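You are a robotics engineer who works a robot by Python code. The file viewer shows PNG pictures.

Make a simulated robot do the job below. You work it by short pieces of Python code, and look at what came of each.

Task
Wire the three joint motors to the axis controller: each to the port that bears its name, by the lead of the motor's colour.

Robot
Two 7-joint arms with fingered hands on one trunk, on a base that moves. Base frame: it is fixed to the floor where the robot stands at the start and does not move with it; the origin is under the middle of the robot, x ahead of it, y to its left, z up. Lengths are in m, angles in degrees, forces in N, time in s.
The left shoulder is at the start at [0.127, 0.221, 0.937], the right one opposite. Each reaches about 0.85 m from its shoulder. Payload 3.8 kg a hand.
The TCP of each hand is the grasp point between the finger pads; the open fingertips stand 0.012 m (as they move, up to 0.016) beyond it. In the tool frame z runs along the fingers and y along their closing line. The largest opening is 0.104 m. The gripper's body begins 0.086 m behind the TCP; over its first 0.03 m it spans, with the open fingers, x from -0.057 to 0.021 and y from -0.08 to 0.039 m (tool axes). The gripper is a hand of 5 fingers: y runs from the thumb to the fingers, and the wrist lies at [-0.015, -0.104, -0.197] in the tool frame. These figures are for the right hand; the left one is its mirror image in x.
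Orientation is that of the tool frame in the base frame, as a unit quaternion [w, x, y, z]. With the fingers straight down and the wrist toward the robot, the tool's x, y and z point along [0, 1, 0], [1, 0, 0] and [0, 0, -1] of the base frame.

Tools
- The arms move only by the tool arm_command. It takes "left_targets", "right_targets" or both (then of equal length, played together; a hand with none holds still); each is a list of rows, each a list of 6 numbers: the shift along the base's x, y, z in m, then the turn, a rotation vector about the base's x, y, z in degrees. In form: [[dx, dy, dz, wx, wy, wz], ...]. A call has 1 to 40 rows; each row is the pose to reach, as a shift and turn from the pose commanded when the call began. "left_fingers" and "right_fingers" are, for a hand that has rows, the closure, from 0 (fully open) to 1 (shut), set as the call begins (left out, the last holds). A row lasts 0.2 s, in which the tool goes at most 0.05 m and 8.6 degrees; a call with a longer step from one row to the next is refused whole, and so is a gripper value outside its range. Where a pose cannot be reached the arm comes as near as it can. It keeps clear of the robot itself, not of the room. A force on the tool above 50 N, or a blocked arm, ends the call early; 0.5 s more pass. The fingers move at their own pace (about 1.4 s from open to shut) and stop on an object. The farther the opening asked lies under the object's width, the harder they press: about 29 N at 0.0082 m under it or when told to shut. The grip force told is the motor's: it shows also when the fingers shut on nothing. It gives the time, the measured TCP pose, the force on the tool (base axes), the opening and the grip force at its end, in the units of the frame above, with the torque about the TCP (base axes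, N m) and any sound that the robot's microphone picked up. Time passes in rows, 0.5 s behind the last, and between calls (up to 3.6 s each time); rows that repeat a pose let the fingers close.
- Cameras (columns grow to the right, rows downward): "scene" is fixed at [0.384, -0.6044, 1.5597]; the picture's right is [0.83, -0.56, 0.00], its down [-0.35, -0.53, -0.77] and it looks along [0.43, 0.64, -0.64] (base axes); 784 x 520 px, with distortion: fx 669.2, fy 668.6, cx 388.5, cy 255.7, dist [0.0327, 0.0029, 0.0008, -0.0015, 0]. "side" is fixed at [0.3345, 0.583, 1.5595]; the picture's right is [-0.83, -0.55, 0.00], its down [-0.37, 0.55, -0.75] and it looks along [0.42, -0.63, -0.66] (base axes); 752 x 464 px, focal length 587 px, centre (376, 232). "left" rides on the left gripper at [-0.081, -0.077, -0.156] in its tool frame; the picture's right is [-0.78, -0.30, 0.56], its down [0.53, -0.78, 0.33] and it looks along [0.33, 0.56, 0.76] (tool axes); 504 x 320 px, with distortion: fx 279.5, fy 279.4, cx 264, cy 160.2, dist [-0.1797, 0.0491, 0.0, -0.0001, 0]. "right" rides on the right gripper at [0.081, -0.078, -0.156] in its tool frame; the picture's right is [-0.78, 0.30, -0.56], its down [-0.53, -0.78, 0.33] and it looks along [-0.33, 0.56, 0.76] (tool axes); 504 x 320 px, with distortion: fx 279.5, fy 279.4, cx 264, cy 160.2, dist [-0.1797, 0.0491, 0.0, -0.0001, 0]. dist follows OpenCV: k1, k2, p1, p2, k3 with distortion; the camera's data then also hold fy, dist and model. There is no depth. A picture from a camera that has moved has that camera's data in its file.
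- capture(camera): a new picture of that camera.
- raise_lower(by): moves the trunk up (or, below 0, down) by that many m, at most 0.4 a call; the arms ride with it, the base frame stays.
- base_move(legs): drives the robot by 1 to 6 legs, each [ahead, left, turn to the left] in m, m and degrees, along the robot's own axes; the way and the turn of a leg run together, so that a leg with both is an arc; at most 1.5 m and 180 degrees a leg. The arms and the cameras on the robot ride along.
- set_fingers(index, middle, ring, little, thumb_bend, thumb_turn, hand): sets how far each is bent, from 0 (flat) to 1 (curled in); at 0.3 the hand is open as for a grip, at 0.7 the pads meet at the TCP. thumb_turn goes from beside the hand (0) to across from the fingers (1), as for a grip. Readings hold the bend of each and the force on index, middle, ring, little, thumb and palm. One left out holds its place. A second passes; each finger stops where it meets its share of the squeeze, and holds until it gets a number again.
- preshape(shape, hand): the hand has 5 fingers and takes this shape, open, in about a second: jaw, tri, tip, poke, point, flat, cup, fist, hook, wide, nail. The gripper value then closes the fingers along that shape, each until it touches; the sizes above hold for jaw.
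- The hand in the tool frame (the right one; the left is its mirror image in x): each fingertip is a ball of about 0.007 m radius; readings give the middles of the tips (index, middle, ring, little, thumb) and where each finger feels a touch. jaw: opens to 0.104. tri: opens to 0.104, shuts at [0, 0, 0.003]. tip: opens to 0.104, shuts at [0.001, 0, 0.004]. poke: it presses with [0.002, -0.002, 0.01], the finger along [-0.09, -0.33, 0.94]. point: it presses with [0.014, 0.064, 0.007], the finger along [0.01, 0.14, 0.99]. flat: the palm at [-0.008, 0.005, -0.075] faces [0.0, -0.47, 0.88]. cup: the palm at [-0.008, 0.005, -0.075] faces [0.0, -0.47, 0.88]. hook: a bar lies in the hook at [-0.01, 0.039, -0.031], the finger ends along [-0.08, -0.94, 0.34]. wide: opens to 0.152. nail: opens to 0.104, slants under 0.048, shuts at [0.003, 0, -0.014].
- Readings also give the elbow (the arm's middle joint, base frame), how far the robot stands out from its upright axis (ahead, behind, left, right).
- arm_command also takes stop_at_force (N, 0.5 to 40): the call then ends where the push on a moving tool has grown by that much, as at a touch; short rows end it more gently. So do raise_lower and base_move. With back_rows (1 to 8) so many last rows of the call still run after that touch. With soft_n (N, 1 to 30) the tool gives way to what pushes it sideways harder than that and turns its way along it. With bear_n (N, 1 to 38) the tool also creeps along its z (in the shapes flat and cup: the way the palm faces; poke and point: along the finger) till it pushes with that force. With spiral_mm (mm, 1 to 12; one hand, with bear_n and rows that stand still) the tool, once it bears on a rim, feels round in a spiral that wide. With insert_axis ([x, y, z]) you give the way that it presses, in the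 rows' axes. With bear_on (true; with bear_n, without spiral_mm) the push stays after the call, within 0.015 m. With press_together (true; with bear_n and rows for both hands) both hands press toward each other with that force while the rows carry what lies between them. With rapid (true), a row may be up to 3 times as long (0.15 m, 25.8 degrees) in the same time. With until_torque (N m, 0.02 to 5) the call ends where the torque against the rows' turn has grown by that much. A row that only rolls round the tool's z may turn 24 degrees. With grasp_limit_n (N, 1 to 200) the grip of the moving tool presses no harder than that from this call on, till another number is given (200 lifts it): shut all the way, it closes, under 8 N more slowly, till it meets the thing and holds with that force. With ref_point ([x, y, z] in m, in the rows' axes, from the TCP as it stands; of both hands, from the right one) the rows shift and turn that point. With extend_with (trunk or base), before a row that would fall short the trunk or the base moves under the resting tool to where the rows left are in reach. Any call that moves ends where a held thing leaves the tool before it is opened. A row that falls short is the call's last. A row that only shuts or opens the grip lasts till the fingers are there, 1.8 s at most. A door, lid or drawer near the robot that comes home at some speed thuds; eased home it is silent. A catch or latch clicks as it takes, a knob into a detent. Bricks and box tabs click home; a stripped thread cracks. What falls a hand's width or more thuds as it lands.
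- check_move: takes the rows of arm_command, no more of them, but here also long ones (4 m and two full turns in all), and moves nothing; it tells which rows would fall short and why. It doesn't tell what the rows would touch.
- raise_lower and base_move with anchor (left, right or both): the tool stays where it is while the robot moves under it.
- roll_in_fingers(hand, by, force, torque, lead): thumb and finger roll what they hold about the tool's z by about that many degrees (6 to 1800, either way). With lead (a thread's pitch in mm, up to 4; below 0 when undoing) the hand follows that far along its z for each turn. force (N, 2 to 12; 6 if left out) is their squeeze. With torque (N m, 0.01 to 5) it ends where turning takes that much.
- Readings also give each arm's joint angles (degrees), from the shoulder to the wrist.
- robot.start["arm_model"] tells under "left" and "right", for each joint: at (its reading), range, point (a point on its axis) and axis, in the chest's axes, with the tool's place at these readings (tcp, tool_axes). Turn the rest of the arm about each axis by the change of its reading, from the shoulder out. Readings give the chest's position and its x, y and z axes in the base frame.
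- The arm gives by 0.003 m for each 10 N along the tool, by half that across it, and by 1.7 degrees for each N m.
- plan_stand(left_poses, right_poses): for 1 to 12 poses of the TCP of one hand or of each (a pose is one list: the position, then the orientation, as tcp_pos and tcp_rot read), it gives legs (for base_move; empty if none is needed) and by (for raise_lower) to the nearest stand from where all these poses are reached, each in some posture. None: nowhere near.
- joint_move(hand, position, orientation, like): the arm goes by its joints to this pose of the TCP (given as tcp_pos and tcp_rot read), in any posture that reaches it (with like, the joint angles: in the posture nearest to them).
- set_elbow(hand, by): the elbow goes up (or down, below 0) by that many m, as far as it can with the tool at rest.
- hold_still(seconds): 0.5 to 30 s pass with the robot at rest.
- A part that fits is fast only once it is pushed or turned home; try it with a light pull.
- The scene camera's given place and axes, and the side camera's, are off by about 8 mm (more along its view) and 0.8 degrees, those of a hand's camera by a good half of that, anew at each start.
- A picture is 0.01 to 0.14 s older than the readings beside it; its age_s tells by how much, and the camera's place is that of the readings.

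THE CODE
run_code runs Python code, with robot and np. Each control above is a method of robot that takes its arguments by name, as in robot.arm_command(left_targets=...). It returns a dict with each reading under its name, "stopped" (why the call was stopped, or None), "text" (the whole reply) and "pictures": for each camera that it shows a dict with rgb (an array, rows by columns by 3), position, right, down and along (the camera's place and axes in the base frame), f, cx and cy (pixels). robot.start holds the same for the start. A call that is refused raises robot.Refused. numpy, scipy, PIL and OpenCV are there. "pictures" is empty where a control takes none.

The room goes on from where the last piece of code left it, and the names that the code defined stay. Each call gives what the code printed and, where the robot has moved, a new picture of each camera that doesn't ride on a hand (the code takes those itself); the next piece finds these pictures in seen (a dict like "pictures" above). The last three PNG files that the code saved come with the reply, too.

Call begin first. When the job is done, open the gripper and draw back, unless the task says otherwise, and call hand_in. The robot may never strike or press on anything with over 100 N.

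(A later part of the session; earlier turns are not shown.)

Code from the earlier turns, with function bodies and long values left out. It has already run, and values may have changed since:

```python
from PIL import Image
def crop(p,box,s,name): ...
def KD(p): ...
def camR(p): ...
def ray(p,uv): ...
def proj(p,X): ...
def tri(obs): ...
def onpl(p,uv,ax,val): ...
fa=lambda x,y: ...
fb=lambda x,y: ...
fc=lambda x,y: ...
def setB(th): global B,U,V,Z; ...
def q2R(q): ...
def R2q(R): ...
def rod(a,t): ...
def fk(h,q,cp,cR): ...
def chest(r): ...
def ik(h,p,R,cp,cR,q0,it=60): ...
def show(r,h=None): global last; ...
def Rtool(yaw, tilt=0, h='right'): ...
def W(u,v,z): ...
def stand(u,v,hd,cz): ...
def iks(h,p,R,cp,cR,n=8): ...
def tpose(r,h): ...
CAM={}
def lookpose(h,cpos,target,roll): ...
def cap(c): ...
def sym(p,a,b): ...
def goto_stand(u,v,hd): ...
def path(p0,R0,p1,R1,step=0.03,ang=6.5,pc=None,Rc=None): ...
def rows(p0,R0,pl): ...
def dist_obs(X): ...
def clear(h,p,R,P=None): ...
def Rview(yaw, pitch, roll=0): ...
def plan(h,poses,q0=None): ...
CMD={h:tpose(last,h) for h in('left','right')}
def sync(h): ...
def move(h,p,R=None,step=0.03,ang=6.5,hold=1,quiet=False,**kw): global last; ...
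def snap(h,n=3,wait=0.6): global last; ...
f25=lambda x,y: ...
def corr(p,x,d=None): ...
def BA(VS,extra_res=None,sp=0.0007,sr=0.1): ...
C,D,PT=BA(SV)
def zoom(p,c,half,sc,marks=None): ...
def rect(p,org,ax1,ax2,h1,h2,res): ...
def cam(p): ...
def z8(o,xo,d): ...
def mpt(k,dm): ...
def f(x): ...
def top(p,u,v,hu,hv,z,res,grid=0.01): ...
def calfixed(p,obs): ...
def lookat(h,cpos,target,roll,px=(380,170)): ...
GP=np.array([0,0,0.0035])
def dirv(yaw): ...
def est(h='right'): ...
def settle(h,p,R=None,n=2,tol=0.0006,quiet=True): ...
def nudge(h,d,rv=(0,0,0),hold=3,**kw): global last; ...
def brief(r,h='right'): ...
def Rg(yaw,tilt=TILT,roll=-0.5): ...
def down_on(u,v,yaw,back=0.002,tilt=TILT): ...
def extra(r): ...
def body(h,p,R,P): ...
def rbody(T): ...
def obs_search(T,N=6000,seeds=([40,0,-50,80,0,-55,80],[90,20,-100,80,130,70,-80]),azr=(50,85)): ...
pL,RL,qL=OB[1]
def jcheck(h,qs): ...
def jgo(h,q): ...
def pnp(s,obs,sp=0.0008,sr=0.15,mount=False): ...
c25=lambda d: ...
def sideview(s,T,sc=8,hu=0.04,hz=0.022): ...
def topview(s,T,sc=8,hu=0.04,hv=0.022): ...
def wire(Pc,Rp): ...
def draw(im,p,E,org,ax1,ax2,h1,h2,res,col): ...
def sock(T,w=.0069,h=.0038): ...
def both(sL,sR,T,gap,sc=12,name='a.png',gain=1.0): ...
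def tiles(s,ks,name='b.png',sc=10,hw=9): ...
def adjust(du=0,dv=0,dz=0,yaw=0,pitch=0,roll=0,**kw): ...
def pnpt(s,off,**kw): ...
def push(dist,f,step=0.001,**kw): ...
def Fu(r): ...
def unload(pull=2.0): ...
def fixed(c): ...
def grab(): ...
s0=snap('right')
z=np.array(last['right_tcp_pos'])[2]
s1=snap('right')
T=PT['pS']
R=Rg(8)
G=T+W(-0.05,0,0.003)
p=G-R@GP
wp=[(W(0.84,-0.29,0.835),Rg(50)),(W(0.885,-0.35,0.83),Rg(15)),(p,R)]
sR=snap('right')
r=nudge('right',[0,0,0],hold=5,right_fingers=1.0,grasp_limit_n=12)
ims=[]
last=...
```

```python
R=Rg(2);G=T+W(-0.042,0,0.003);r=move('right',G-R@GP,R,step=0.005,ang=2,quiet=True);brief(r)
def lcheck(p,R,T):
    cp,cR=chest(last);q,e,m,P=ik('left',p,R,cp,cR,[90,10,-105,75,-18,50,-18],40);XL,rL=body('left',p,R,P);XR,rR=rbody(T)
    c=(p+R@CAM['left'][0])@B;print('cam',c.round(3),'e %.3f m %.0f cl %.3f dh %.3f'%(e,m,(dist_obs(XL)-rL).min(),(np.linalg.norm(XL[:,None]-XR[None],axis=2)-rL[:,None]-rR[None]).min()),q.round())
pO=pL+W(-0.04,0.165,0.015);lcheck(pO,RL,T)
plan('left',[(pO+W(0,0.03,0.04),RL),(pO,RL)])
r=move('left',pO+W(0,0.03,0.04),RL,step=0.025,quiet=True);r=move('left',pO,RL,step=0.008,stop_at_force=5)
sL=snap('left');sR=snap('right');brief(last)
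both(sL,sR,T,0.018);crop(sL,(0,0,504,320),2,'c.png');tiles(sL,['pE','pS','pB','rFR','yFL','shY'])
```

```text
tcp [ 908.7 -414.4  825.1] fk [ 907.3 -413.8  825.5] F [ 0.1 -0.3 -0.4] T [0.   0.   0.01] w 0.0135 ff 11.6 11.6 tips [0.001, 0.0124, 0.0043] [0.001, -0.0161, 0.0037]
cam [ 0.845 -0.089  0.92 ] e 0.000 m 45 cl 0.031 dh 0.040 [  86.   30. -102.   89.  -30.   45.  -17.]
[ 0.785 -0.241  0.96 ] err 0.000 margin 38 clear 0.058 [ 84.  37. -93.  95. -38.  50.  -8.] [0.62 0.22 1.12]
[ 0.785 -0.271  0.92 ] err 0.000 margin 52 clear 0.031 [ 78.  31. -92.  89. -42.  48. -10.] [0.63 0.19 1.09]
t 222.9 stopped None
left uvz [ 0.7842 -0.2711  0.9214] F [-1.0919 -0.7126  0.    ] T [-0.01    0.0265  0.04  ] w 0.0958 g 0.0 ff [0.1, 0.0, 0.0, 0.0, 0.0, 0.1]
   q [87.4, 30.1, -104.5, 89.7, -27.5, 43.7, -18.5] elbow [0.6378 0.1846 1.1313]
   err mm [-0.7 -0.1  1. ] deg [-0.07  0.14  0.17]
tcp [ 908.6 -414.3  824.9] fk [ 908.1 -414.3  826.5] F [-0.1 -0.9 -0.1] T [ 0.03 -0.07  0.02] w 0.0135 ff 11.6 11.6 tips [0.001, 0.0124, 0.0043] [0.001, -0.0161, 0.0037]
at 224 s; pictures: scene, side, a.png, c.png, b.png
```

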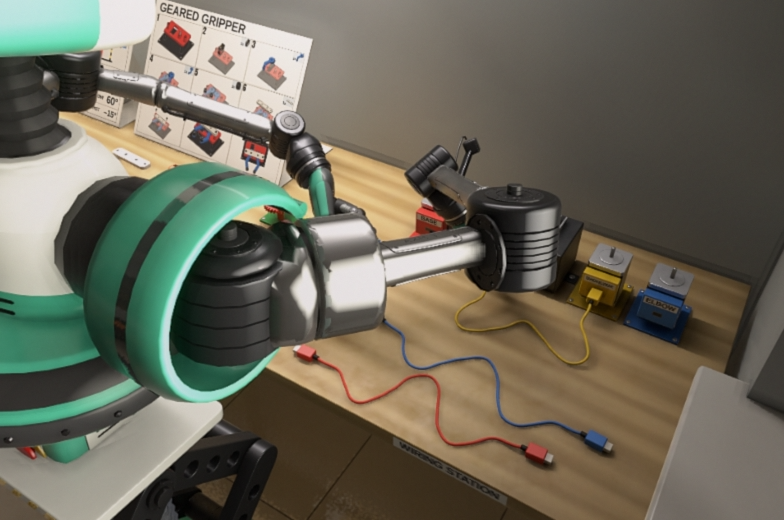

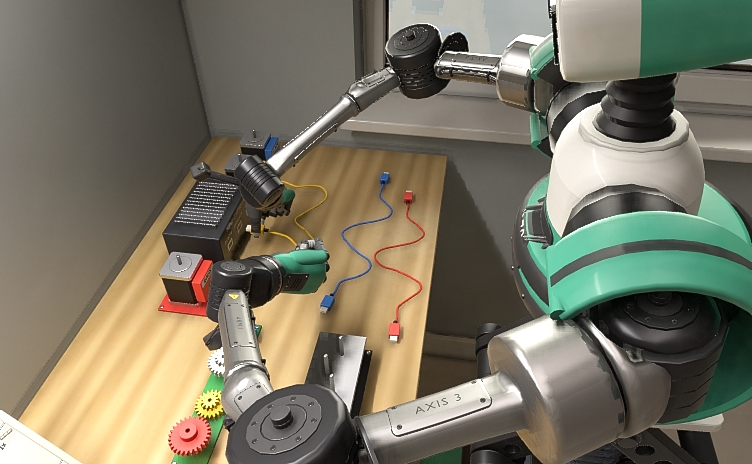

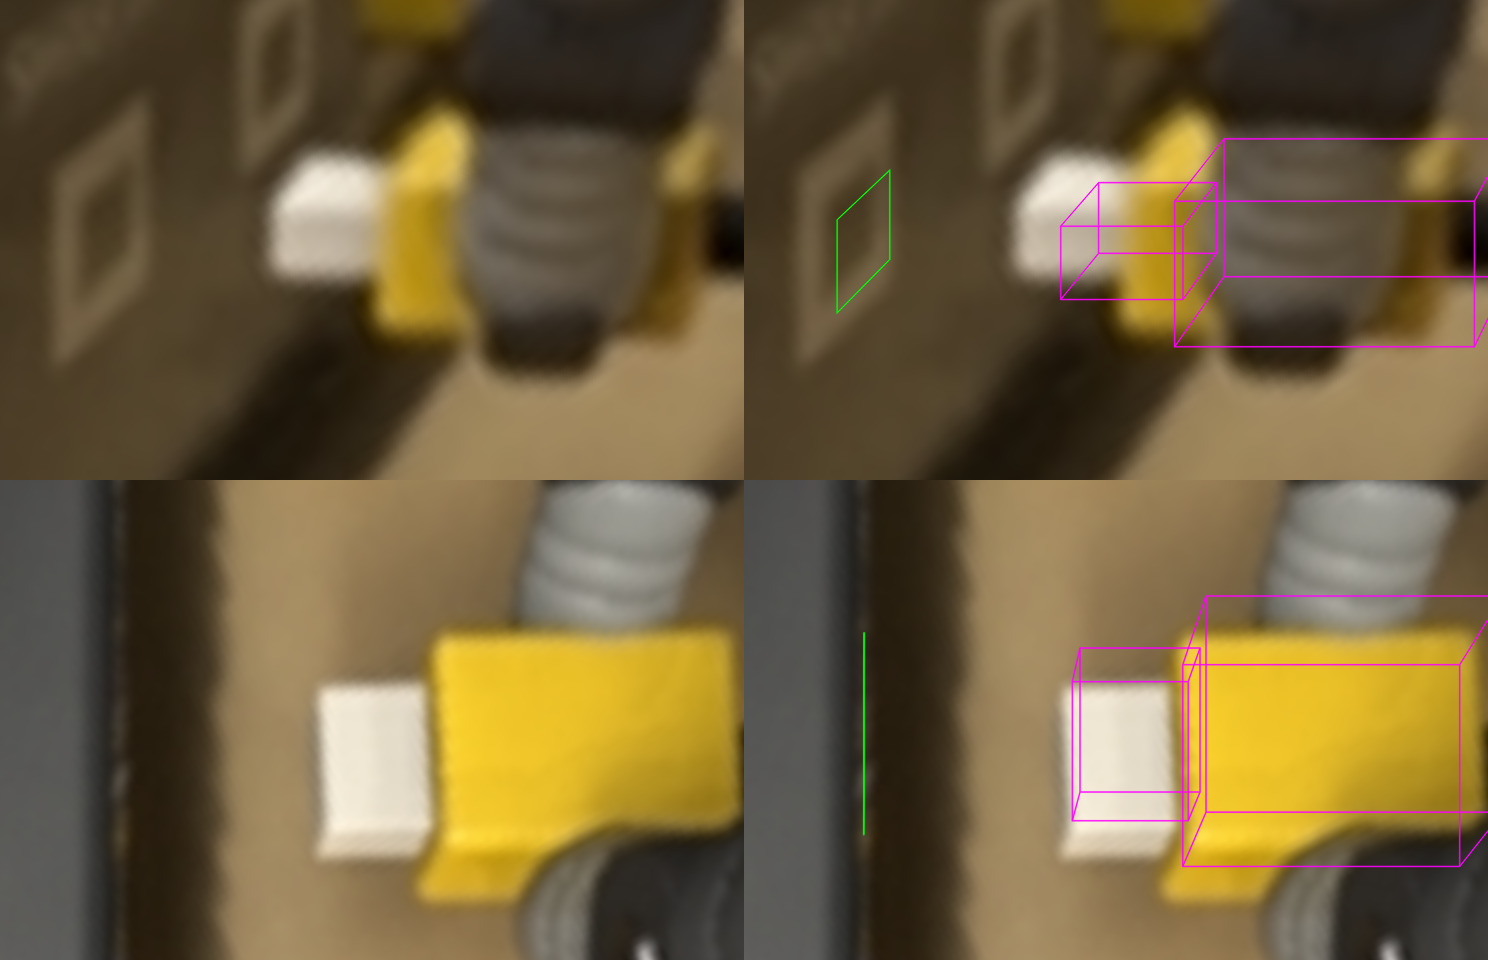

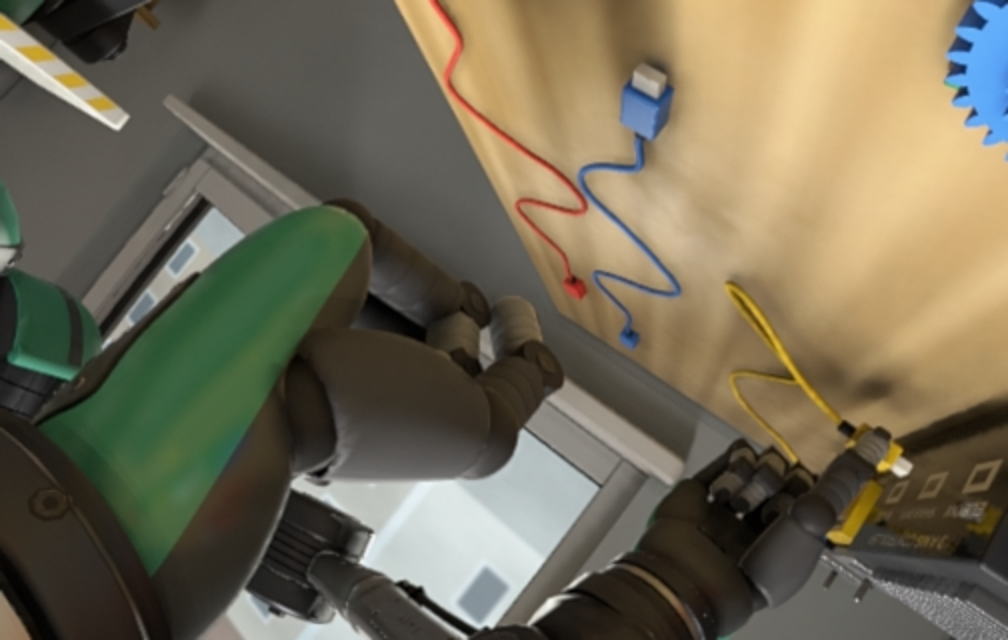

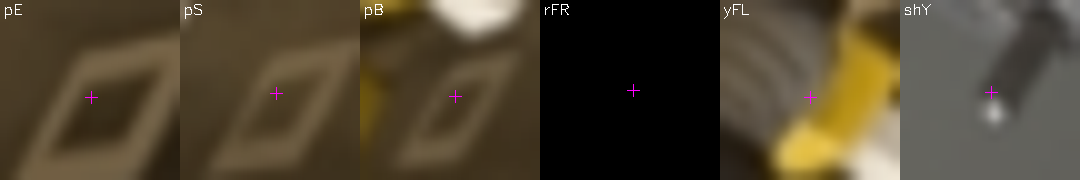

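```python
r=adjust(du=10,dv=-4.2,dz=-2.2,yaw=-2.8,pitch=-2.9,stop_at_force=3)
sL=snap('left');sR=snap('right');both(sL,sR,T,0.006);tiles(sR,['cL','yFL','rFR'])
```

```text
tcp [ 917.8 -417.9  825.6] fk [ 918.8 -417.8  825.7] F [-0.6  0.4 -0.1] T [-0.    0.01  0.  ] w 0.0135 ff 11.4 11.6 tips [0.001, 0.0124, 0.0043] [0.001, -0.0161, 0.0037]
at 227 s; pictures: scene, side, a.png, b.png
```

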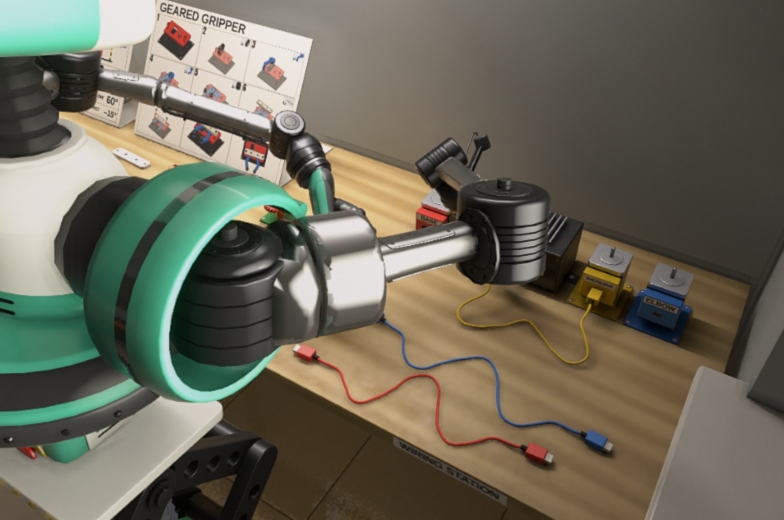

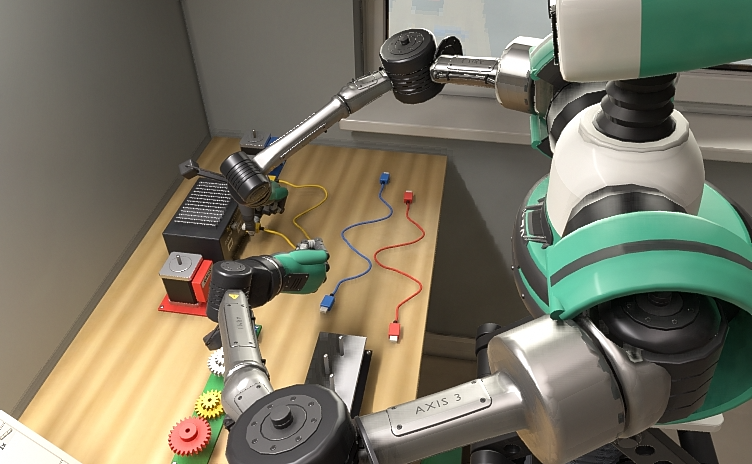

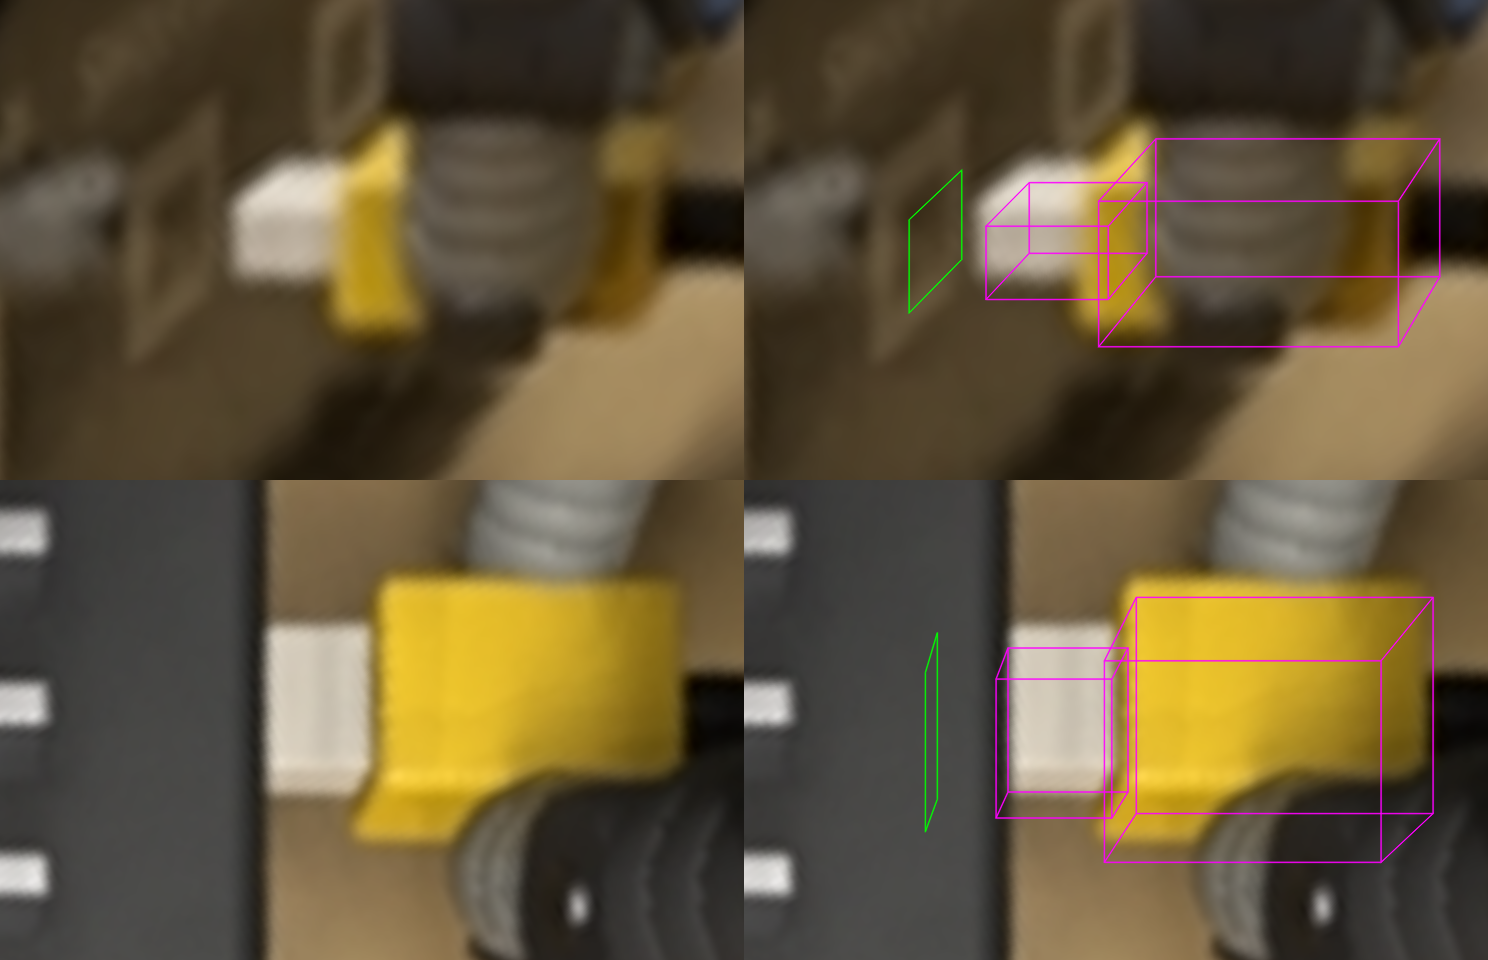

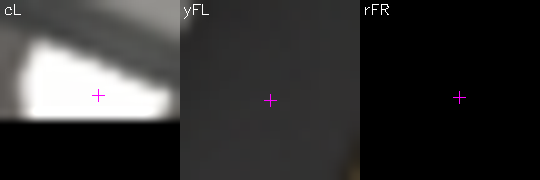

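```python
r=adjust(du=2,dv=1.2,dz=-0.4)
r=push(0.009,3)
sL=snap('left');sR=snap('right');brief(last);both(sL,sR,T,-0.003)
```

```text
tcp [ 920.8 -417.8  825. ] fk [ 919.8 -417.4  824.8] F [-0.   0.2 -0.2] T [0.01 0.   0.01] w 0.0135 ff 11.6 11.5 tips [0.001, 0.0124, 0.0043] [0.001, -0.0161, 0.0037]
   TEXT ['stopped in row 10 (right hand): force stop']
tcp [ 925.9 -416.7  824.7] fk [ 925.9 -416.6  825.3] F [-2.  -0.4  0.3] T [-0.    0.01  0.  ] w 0.0141 ff 11.1 11.1 tips [0.001, 0.0124, 0.0043] [0.0003, -0.015, 0.0035]
   TEXT ['stopped in row 10 (right hand): force stop']
tcp [ 926.4 -416.4  825.1] fk [ 925.5 -417.3  825.2] F [-0.8  0.4  0.4] T [-0.06 -0.01 -0.03] w 0.0143 ff 11.3 11.4 tips [0.001, 0.0124, 0.0043] [0.0003, -0.015, 0.0035]
at 231 s; pictures: scene, side, a.png
```

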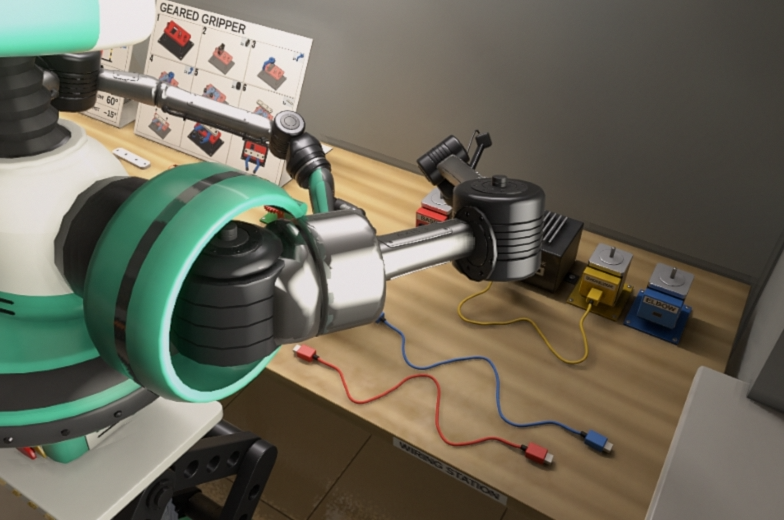

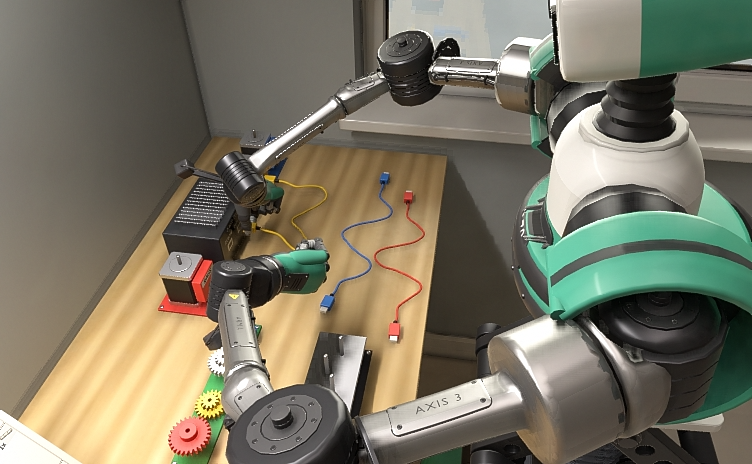

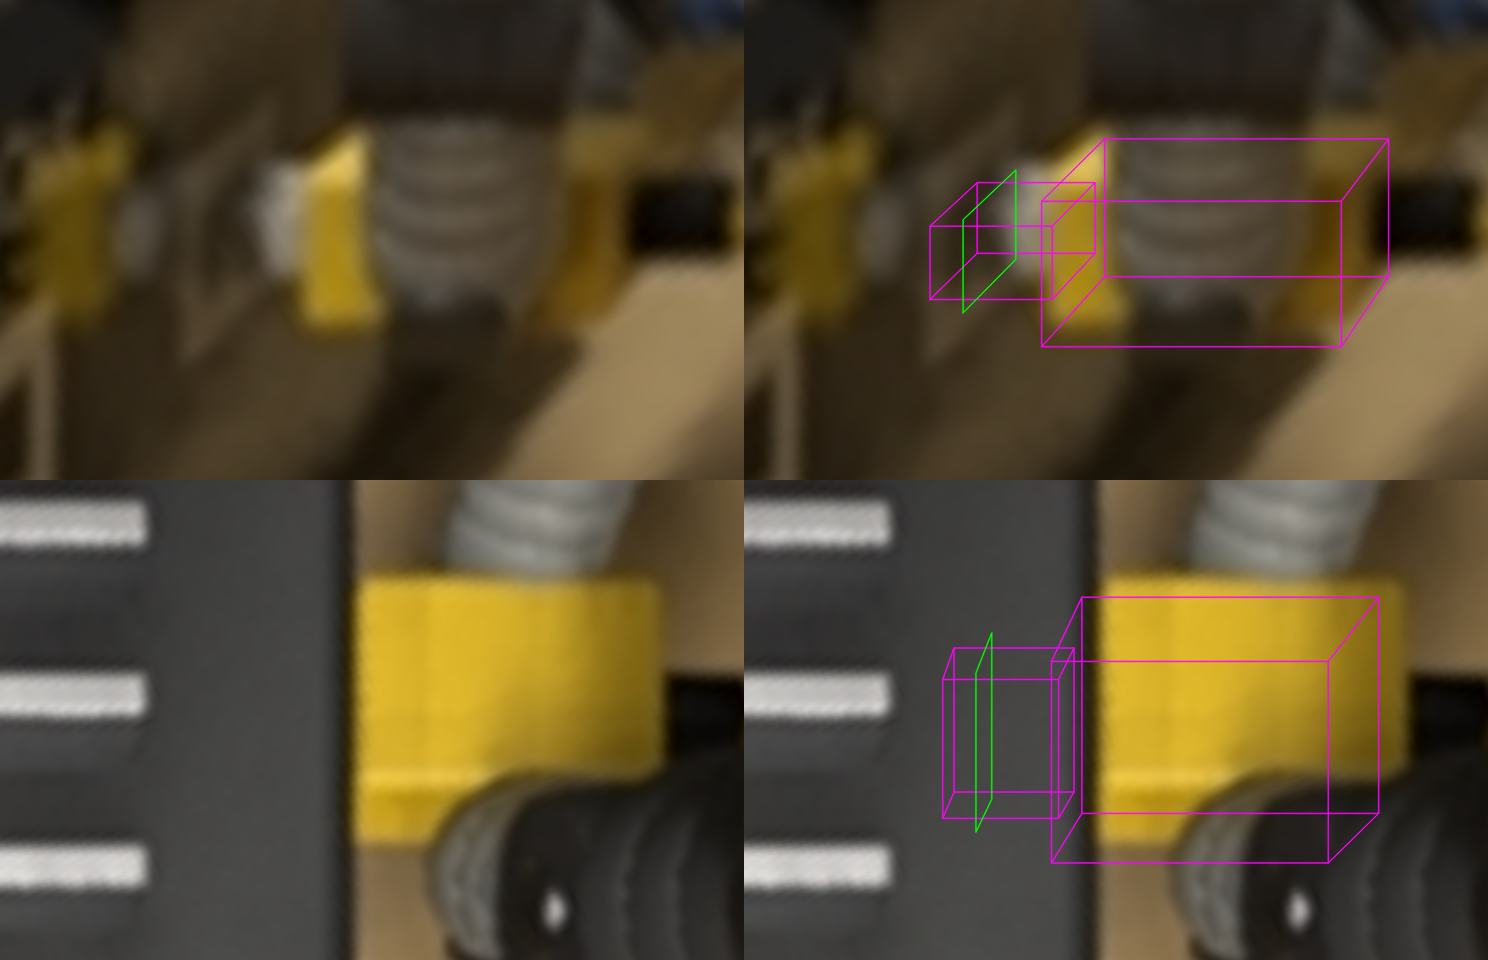

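```python
r=adjust(dv=1.3,dz=-0.5)
r=push(0.006,4,step=0.0008)
sL=snap('left');sR=snap('right');brief(last);both(sL,sR,T,-0.004)
```

```text
tcp [ 926.1 -416.4  825.6] fk [ 925.9 -415.9  825.5] F [-2.3  0.   0.1] T [-0.02  0.02 -0.04] w 0.0146 ff 11.9 10.9 tips [0.001, 0.0125, 0.0043] [0.0003, -0.015, 0.0035]
   TEXT ['stopped in row 8 (right hand): force stop']
tcp [ 929.7 -416.8  825.7] fk [ 928.6 -416.4  825.2] F [-3.1  0.1 -0.1] T [ 0.    0.03 -0.02] w 0.015 ff 11.4 10.9 tips [0.001, 0.0125, 0.0043] [-0.0003, -0.0144, 0.0019]
   TEXT ['stopped in row 8 (right hand): force stop']
tcp [ 929.7 -416.8  825.7] fk [ 928.6 -415.4  825.1] F [-3.5 -1.2  1. ] T [-0.01 -0.    0.02] w 0.0151 ff 11.4 10.9 tips [0.001, 0.0125, 0.0043] [-0.0003, -0.0144, 0.0019]
at 235 s; pictures: scene, side, a.png
```

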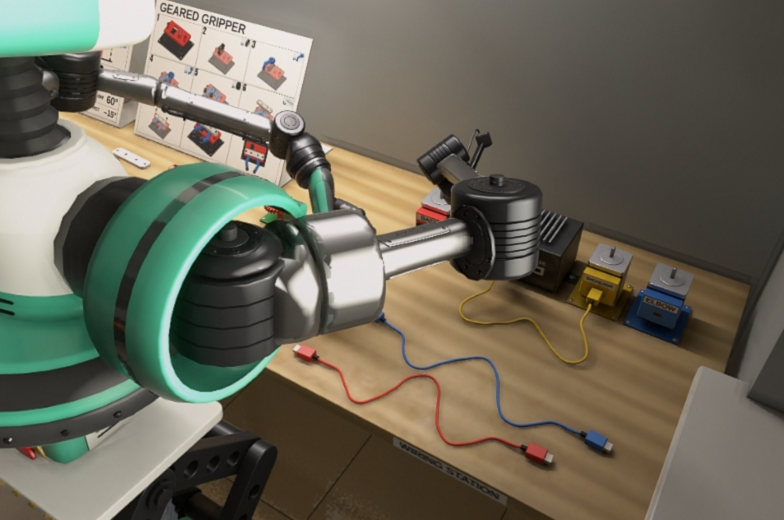

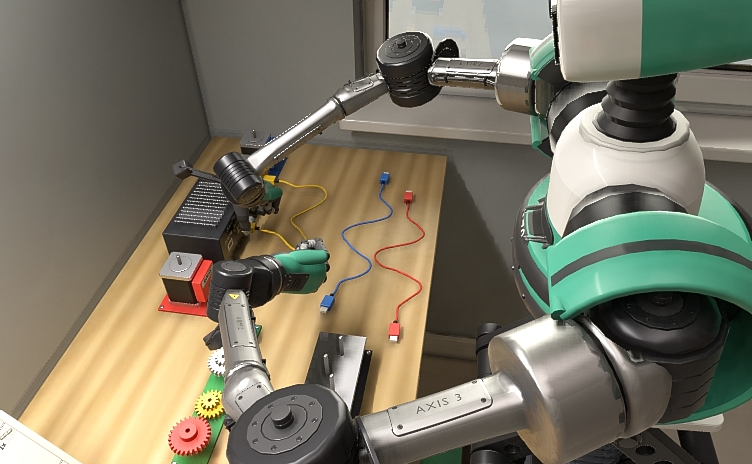

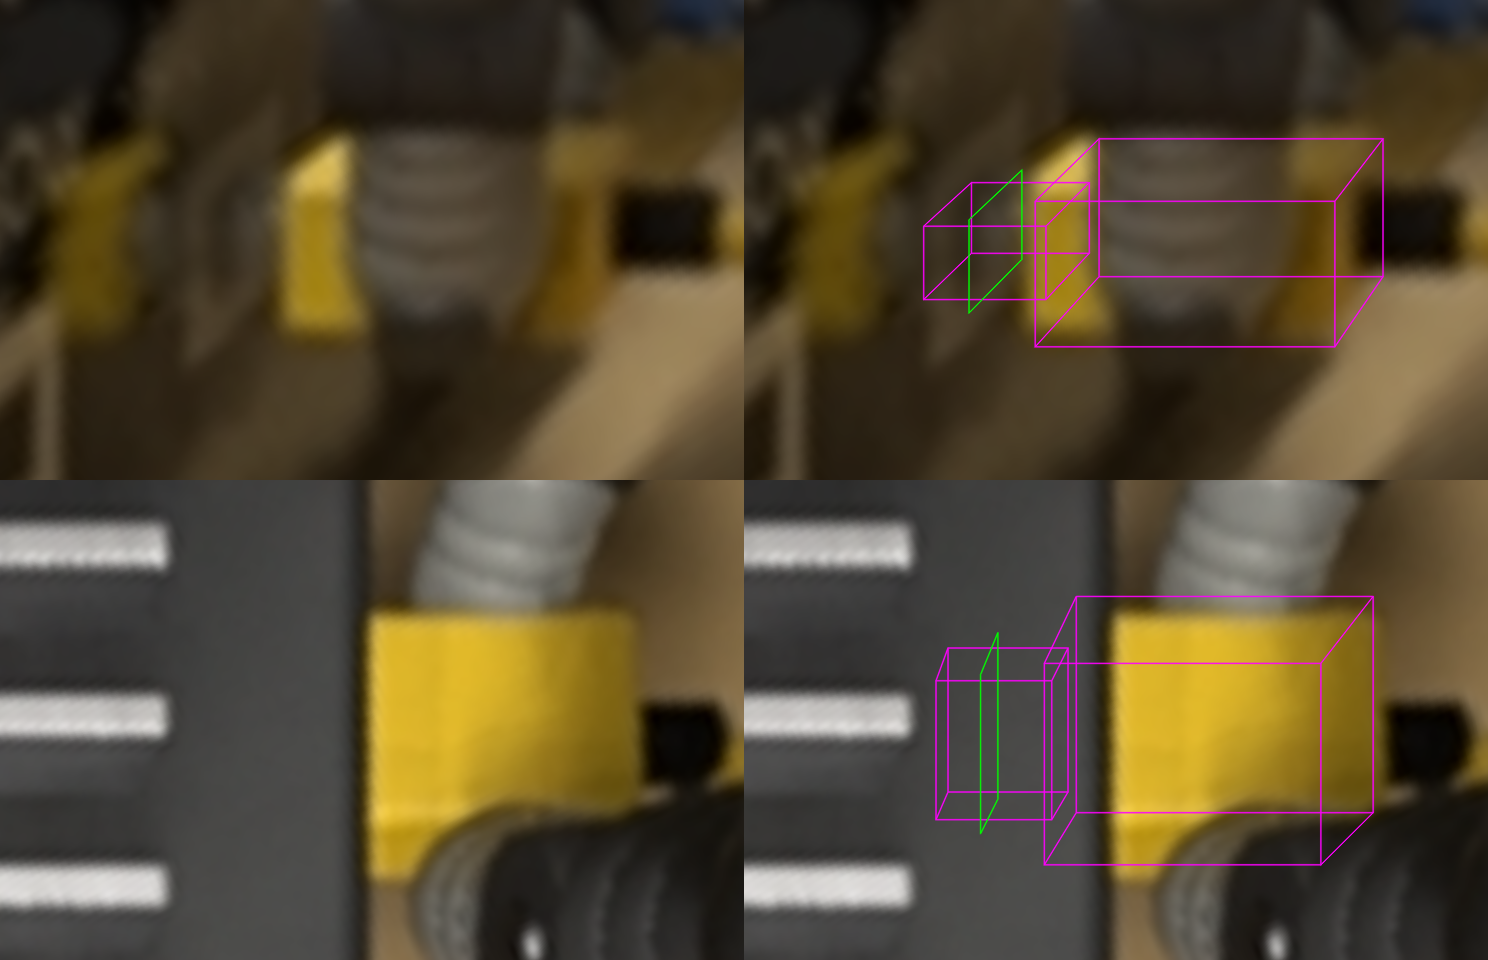

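```python
def home(fmax=15,n=14):
    heard=False
    r=nudge('right',[0,0,0],hold=4,right_fingers=1.0,grasp_limit_n=200);brief(r)
    for i in range(n):
        r=nudge('right',0.0015*U,hold=3);f=np.array(r['right_force'])@B
        print((np.array(r['right_tcp_pos'])@B*1000).round(1),f.round(1),r['right_finger forces'][0]);extra(r)
        if 'snap' in r['text'] or 'click' in r['text']:
            heard=True;r=nudge('right',0.001*U,hold=3);brief(r);break
        if -f[0]>fmax or r['stopped']:break
    return heard
print(home())
sL=snap('left');sR=snap('right');brief(last);both(sL,sR,T,-0.010)
```

```text
tcp [ 929.4 -416.4  825.7] fk [ 928.5 -415.4  825.2] F [-3.1 -0.1  0.9] T [-0.04  0.02  0.03] w 0.0117 ff 26.9 27.0 tips [0.001, 0.0125, 0.0043] [-0.0007, -0.0121, 0.0014]
[ 929.7 -416.4  825.6] [-6.4  0.1 -0.1] 27.3
[ 930.5 -415.9  824.3] [-6.9  0.2  2. ] 27.1
[ 930.9 -417.4  824.7] [-9.2 -1.1  2.2] 27.2
[ 932.1 -417.1  824.9] [-10.1  -1.2   2.2] 27.9
[ 932.4 -416.9  825.3] [-13.1  -1.6   2.4] 27.4
[ 935.3 -416.2  825.4] [-10.9  -1.    0.2] 27.1
   TEXT ['heard: snap']
tcp [ 935.4 -415.9  825.1] fk [ 935.8 -415.6  824.5] F [-12.6  -0.9   2.7] T [-0.02  0.05  0.01] w 0.0114 ff 27.2 27.1 tips [0.001, 0.0125, 0.0043] [0.0005, -0.0123, 0.0027]
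True
tcp [ 935.3 -415.6  825.1] fk [ 935.6 -414.8  824.6] F [-13.1  -0.    2.9] T [0.01 0.02 0.04] w 0.0114 ff 27.0 27.0 tips [0.001, 0.0125, 0.0043] [0.0011, -0.0127, 0.0019]
at 243 s; pictures: scene, side, a.png
```

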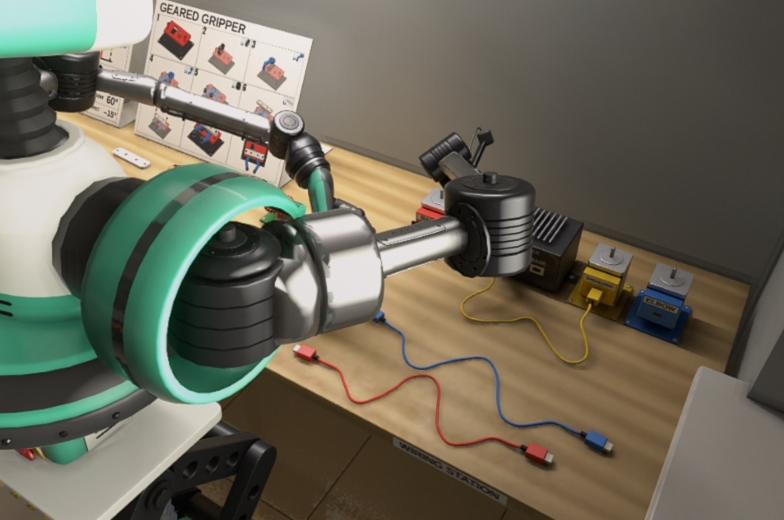

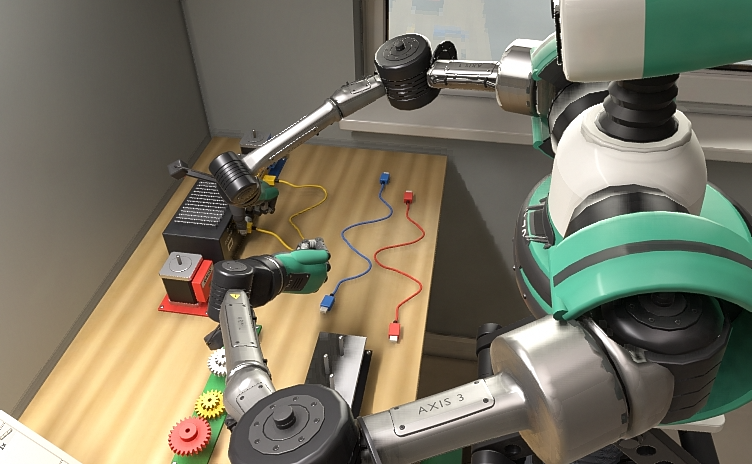

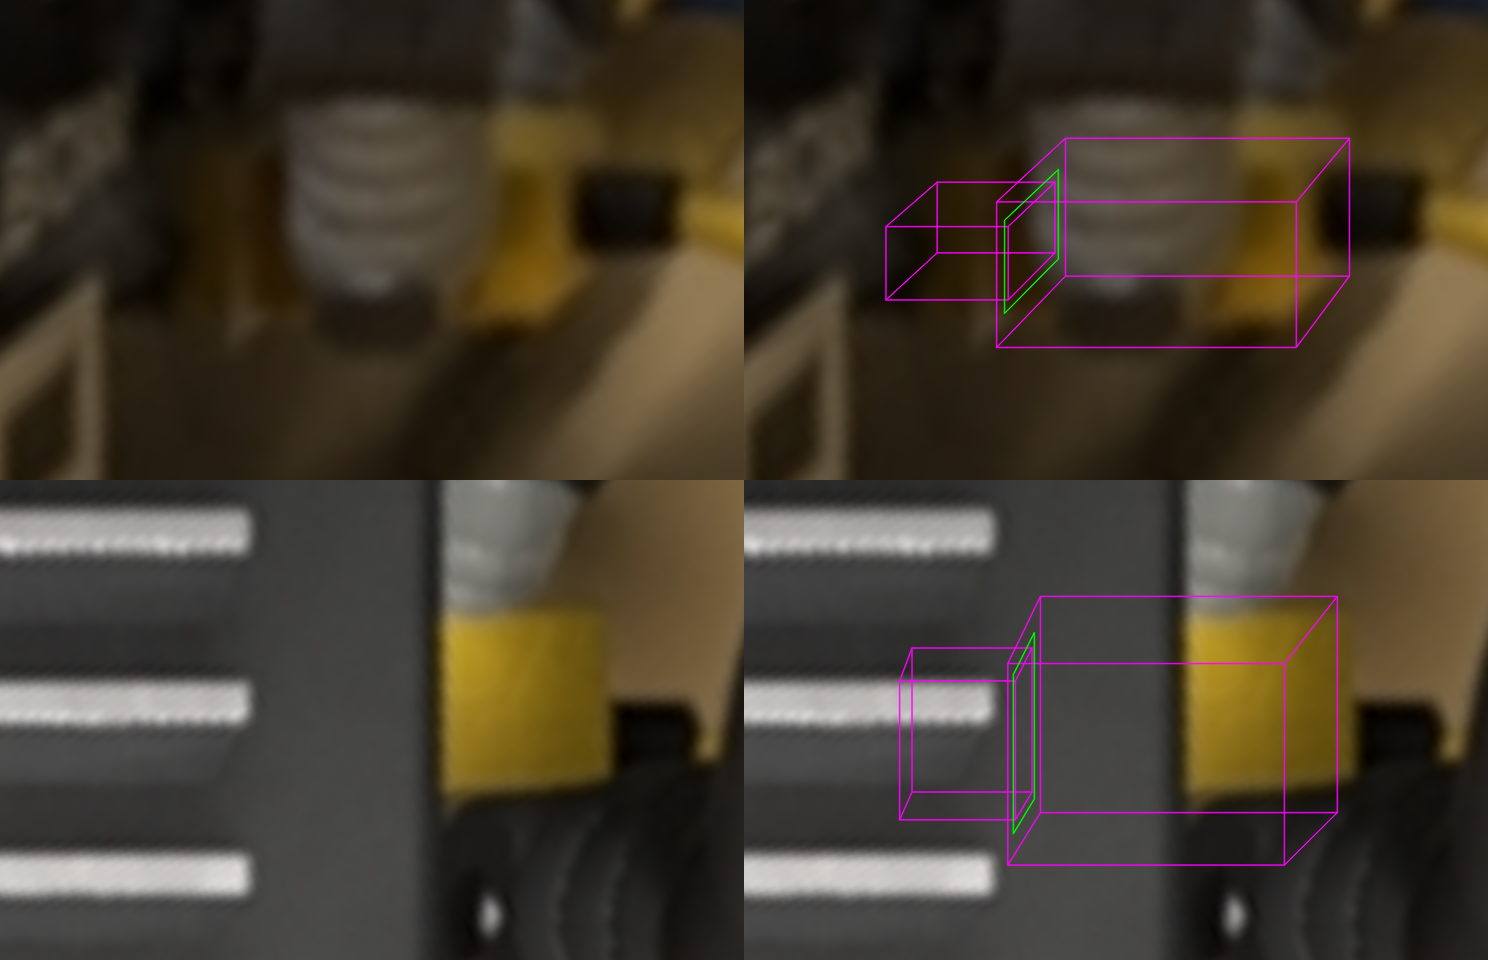

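```python
def release(T):
    unload(1.2)
    r=nudge('right',0.001*U,hold=3);brief(r)
    r=nudge('right',[0,0,0],hold=4,right_fingers=0.76);brief(r)
    r=move('right',CMD['right'][0]+W(-0.008,0,0.03),step=0.005,quiet=True,stop_at_force=4);brief(r)
    sL=snap('left');sR=snap('right');both(sL,sR,T,-0.010,sc=8)
release(T)
r=move('right',CMD['right'][0]+W(-0.03,-0.02,0.02),quiet=True)
wp=[(W(0.80,-0.56,0.87),Rg(-50)),(W(0.70,-0.63,0.845),Rg(-92))];plan('right',wp)
for a in wp:r=move('right',*a,quiet=True,right_fingers=0.70)
s=snap('right');show(last,'right')
Image.fromarray(top(cam(s),0.70,-0.657,0.04,0.05,0.7915,0.000125)).save('b.png')
```

```text
-8.0 935.7 | -5.6 935.3 | -0.5 933.8 | 1.1 933.4 | 3.9 932.7 | 
tcp [ 932.9 -413.7  825.5] fk [ 932.1 -415.7  825. ] F [3.2 1.2 1.4] T [ 0.02 -0.01  0.06] w 0.0112 ff 26.7 27.6 tips [0.0011, 0.0115, 0.004] [0.003, -0.0137, 0.0023]
tcp [ 932.7 -417.1  823.7] fk [ 931.7 -416.5  825.1] F [ 0.5 -0.1  0. ] T [ 0.   -0.01 -0.01] w 0.0278 ff 0.0 0.0 tips [0.0013, 0.0202, 0.004] [0.0003, -0.0216, 0.0029]
tcp [ 924.2 -415.8  854.7] fk [ 923.9 -415.8  854.9] F [ 0.   0.8 -0.4] T [-0.    0.02 -0.03] w 0.0278 ff 0.0 0.0 tips [0.0013, 0.0202, 0.004] [0.0003, -0.0216, 0.0029]
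[ 0.8  -0.56  0.87] err 0.000 margin 12 clear 0.056 [ 101.   53. -117.   88. -100.  103.   -1.] [ 0.57 -0.6   1.18]
[ 0.7   -0.63   0.845] err 0.000 margin 10 clear 0.045 [  96.   68. -113.   86.  -86.  104.   23.] [ 0.51 -0.64  1.17]
t 258.2 stopped None
right uvz [ 0.6986 -0.6282  0.8429] F [ 0.0582 -0.3558  0.1   ] T [0.0306 0.0191 0.01  ] w 0.0319 g 0.2 ff [0.1, 0.1, 0.0, 0.1, 0.0, 0.0]
   q [81.3, 69.4, -95.4, 86.0, -91.6, 108.6, 23.6] elbow [ 0.5003 -0.6424  1.1473]
at 258 s; pictures: scene, side, a.png, b.png
```

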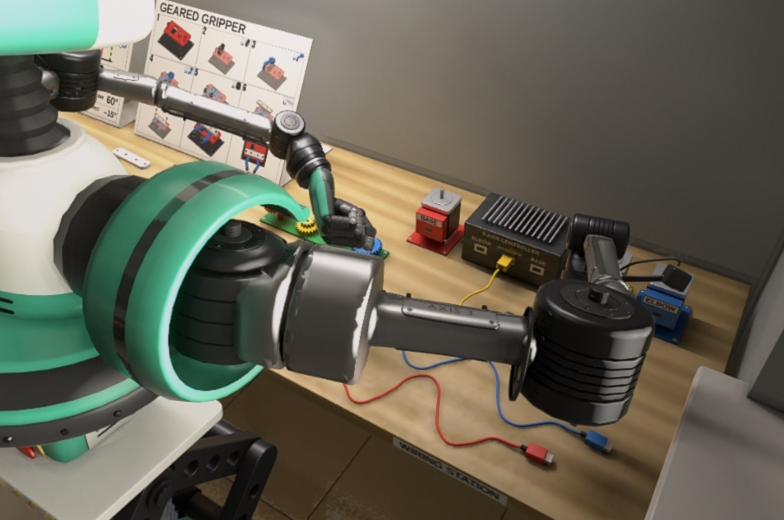

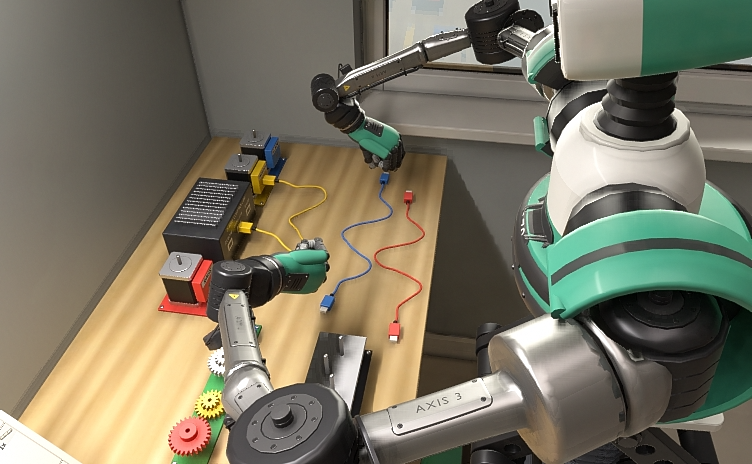

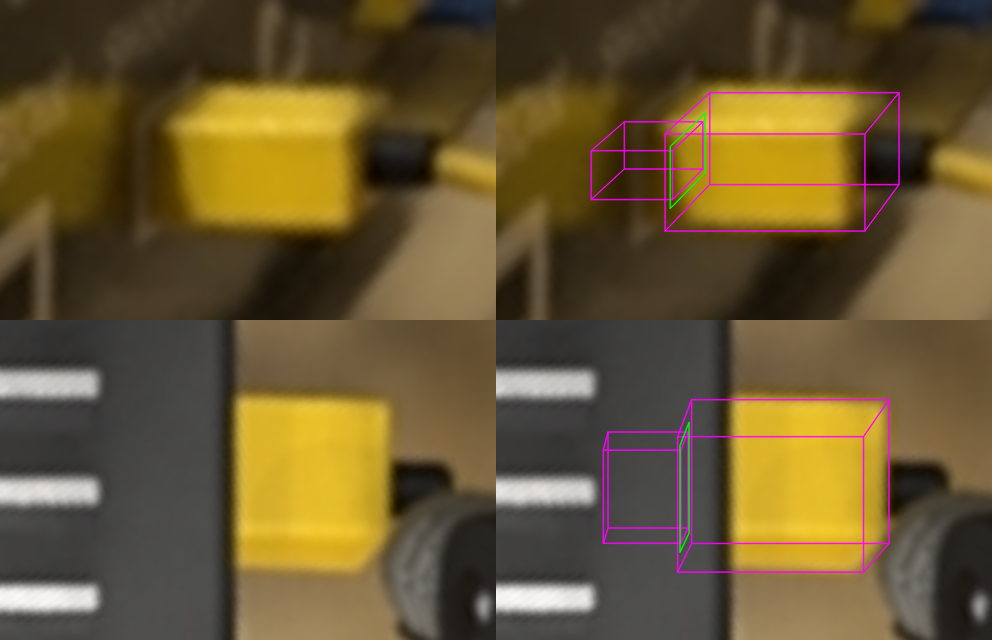

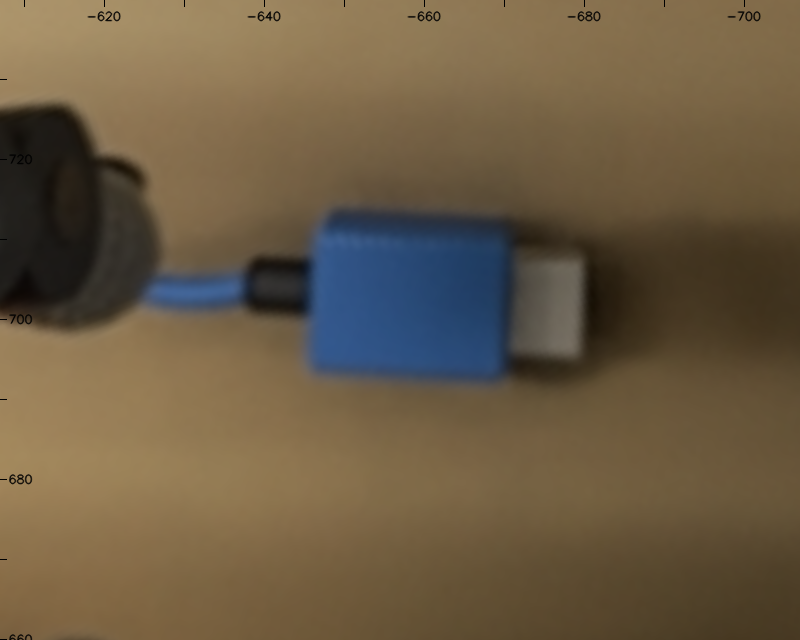

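```python
def grab():
    r=nudge('right',0.0004*Z,hold=8,right_fingers=1.0,grasp_limit_n=12);brief(r)
    r=move('right',CMD['right'][0]+0.015*Z,step=0.005,quiet=True);brief(r);print(r.get('right_touch'))
def pick(u,v,yaw):
    r=down_on(u,v,yaw)
    s0=snap('right');brief(last)
    if last['right_tcp_pos'][2]<0.7955: grab()
    s1=snap('right')
    Image.fromarray(np.hstack([zoom(s,(255,218),(45,45),6)[0] for s in(s0,s1)])).save('a.png')
pick(0.7016,-0.6584,-92)
```

```text
settled err [0.  1.4 0.3] fk [-2.  -0.1 -0.5]
   TEXT ['stopped in row 11 (right hand): force stop']
tcp [ 702.6 -654.9  792.4] fk [ 702.  -655.3  792.8] F [-0.5 -0.2  2.3] T [ 0.04  0.08 -0.03] w 0.0297 ff 2.5 0.0 tips [-0.0002, 0.0229, 0.0039] [0.0, -0.0246, 0.0031]
   TEXT ['stopped in row 11 (right hand): force stop']
G off [ 1.   0.8 -0. ]
tcp [ 702.6 -655.   791.9] fk [ 702.4 -654.9  792.4] F [0.3 0.7 1.7] T [-0.   -0.03  0.  ] w 0.0335 ff 0.0 1.4 tips [-0.0002, 0.0226, 0.0029] [0.0, -0.0246, 0.0031]
tcp [ 701.9 -654.8  790.3] fk [ 702.  -656.1  792.6] F [-0.3 -0.1  0.7] T [ 0.03 -0.03  0.  ] w 0.0153 ff 5.6 6.6 tips [0.0006, 0.0149, 0.0043] [-0.0005, -0.0134, 0.0024]
tcp [ 703.  -656.2  807. ] fk [ 703.  -655.3  806.6] F [-0.4 -0.9 -0.2] T [ 0.    0.01 -0.01] w 0.0153 ff 5.1 5.0 tips [0.0006, 0.0149, 0.0043] [-0.0005, -0.0134, 0.0024]
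[[0.0003, 0.0103, 0.0037], None, None, None, [0.0001, -0.0075, 0.0023]]
at 270 s; pictures: scene, side, a.png
```

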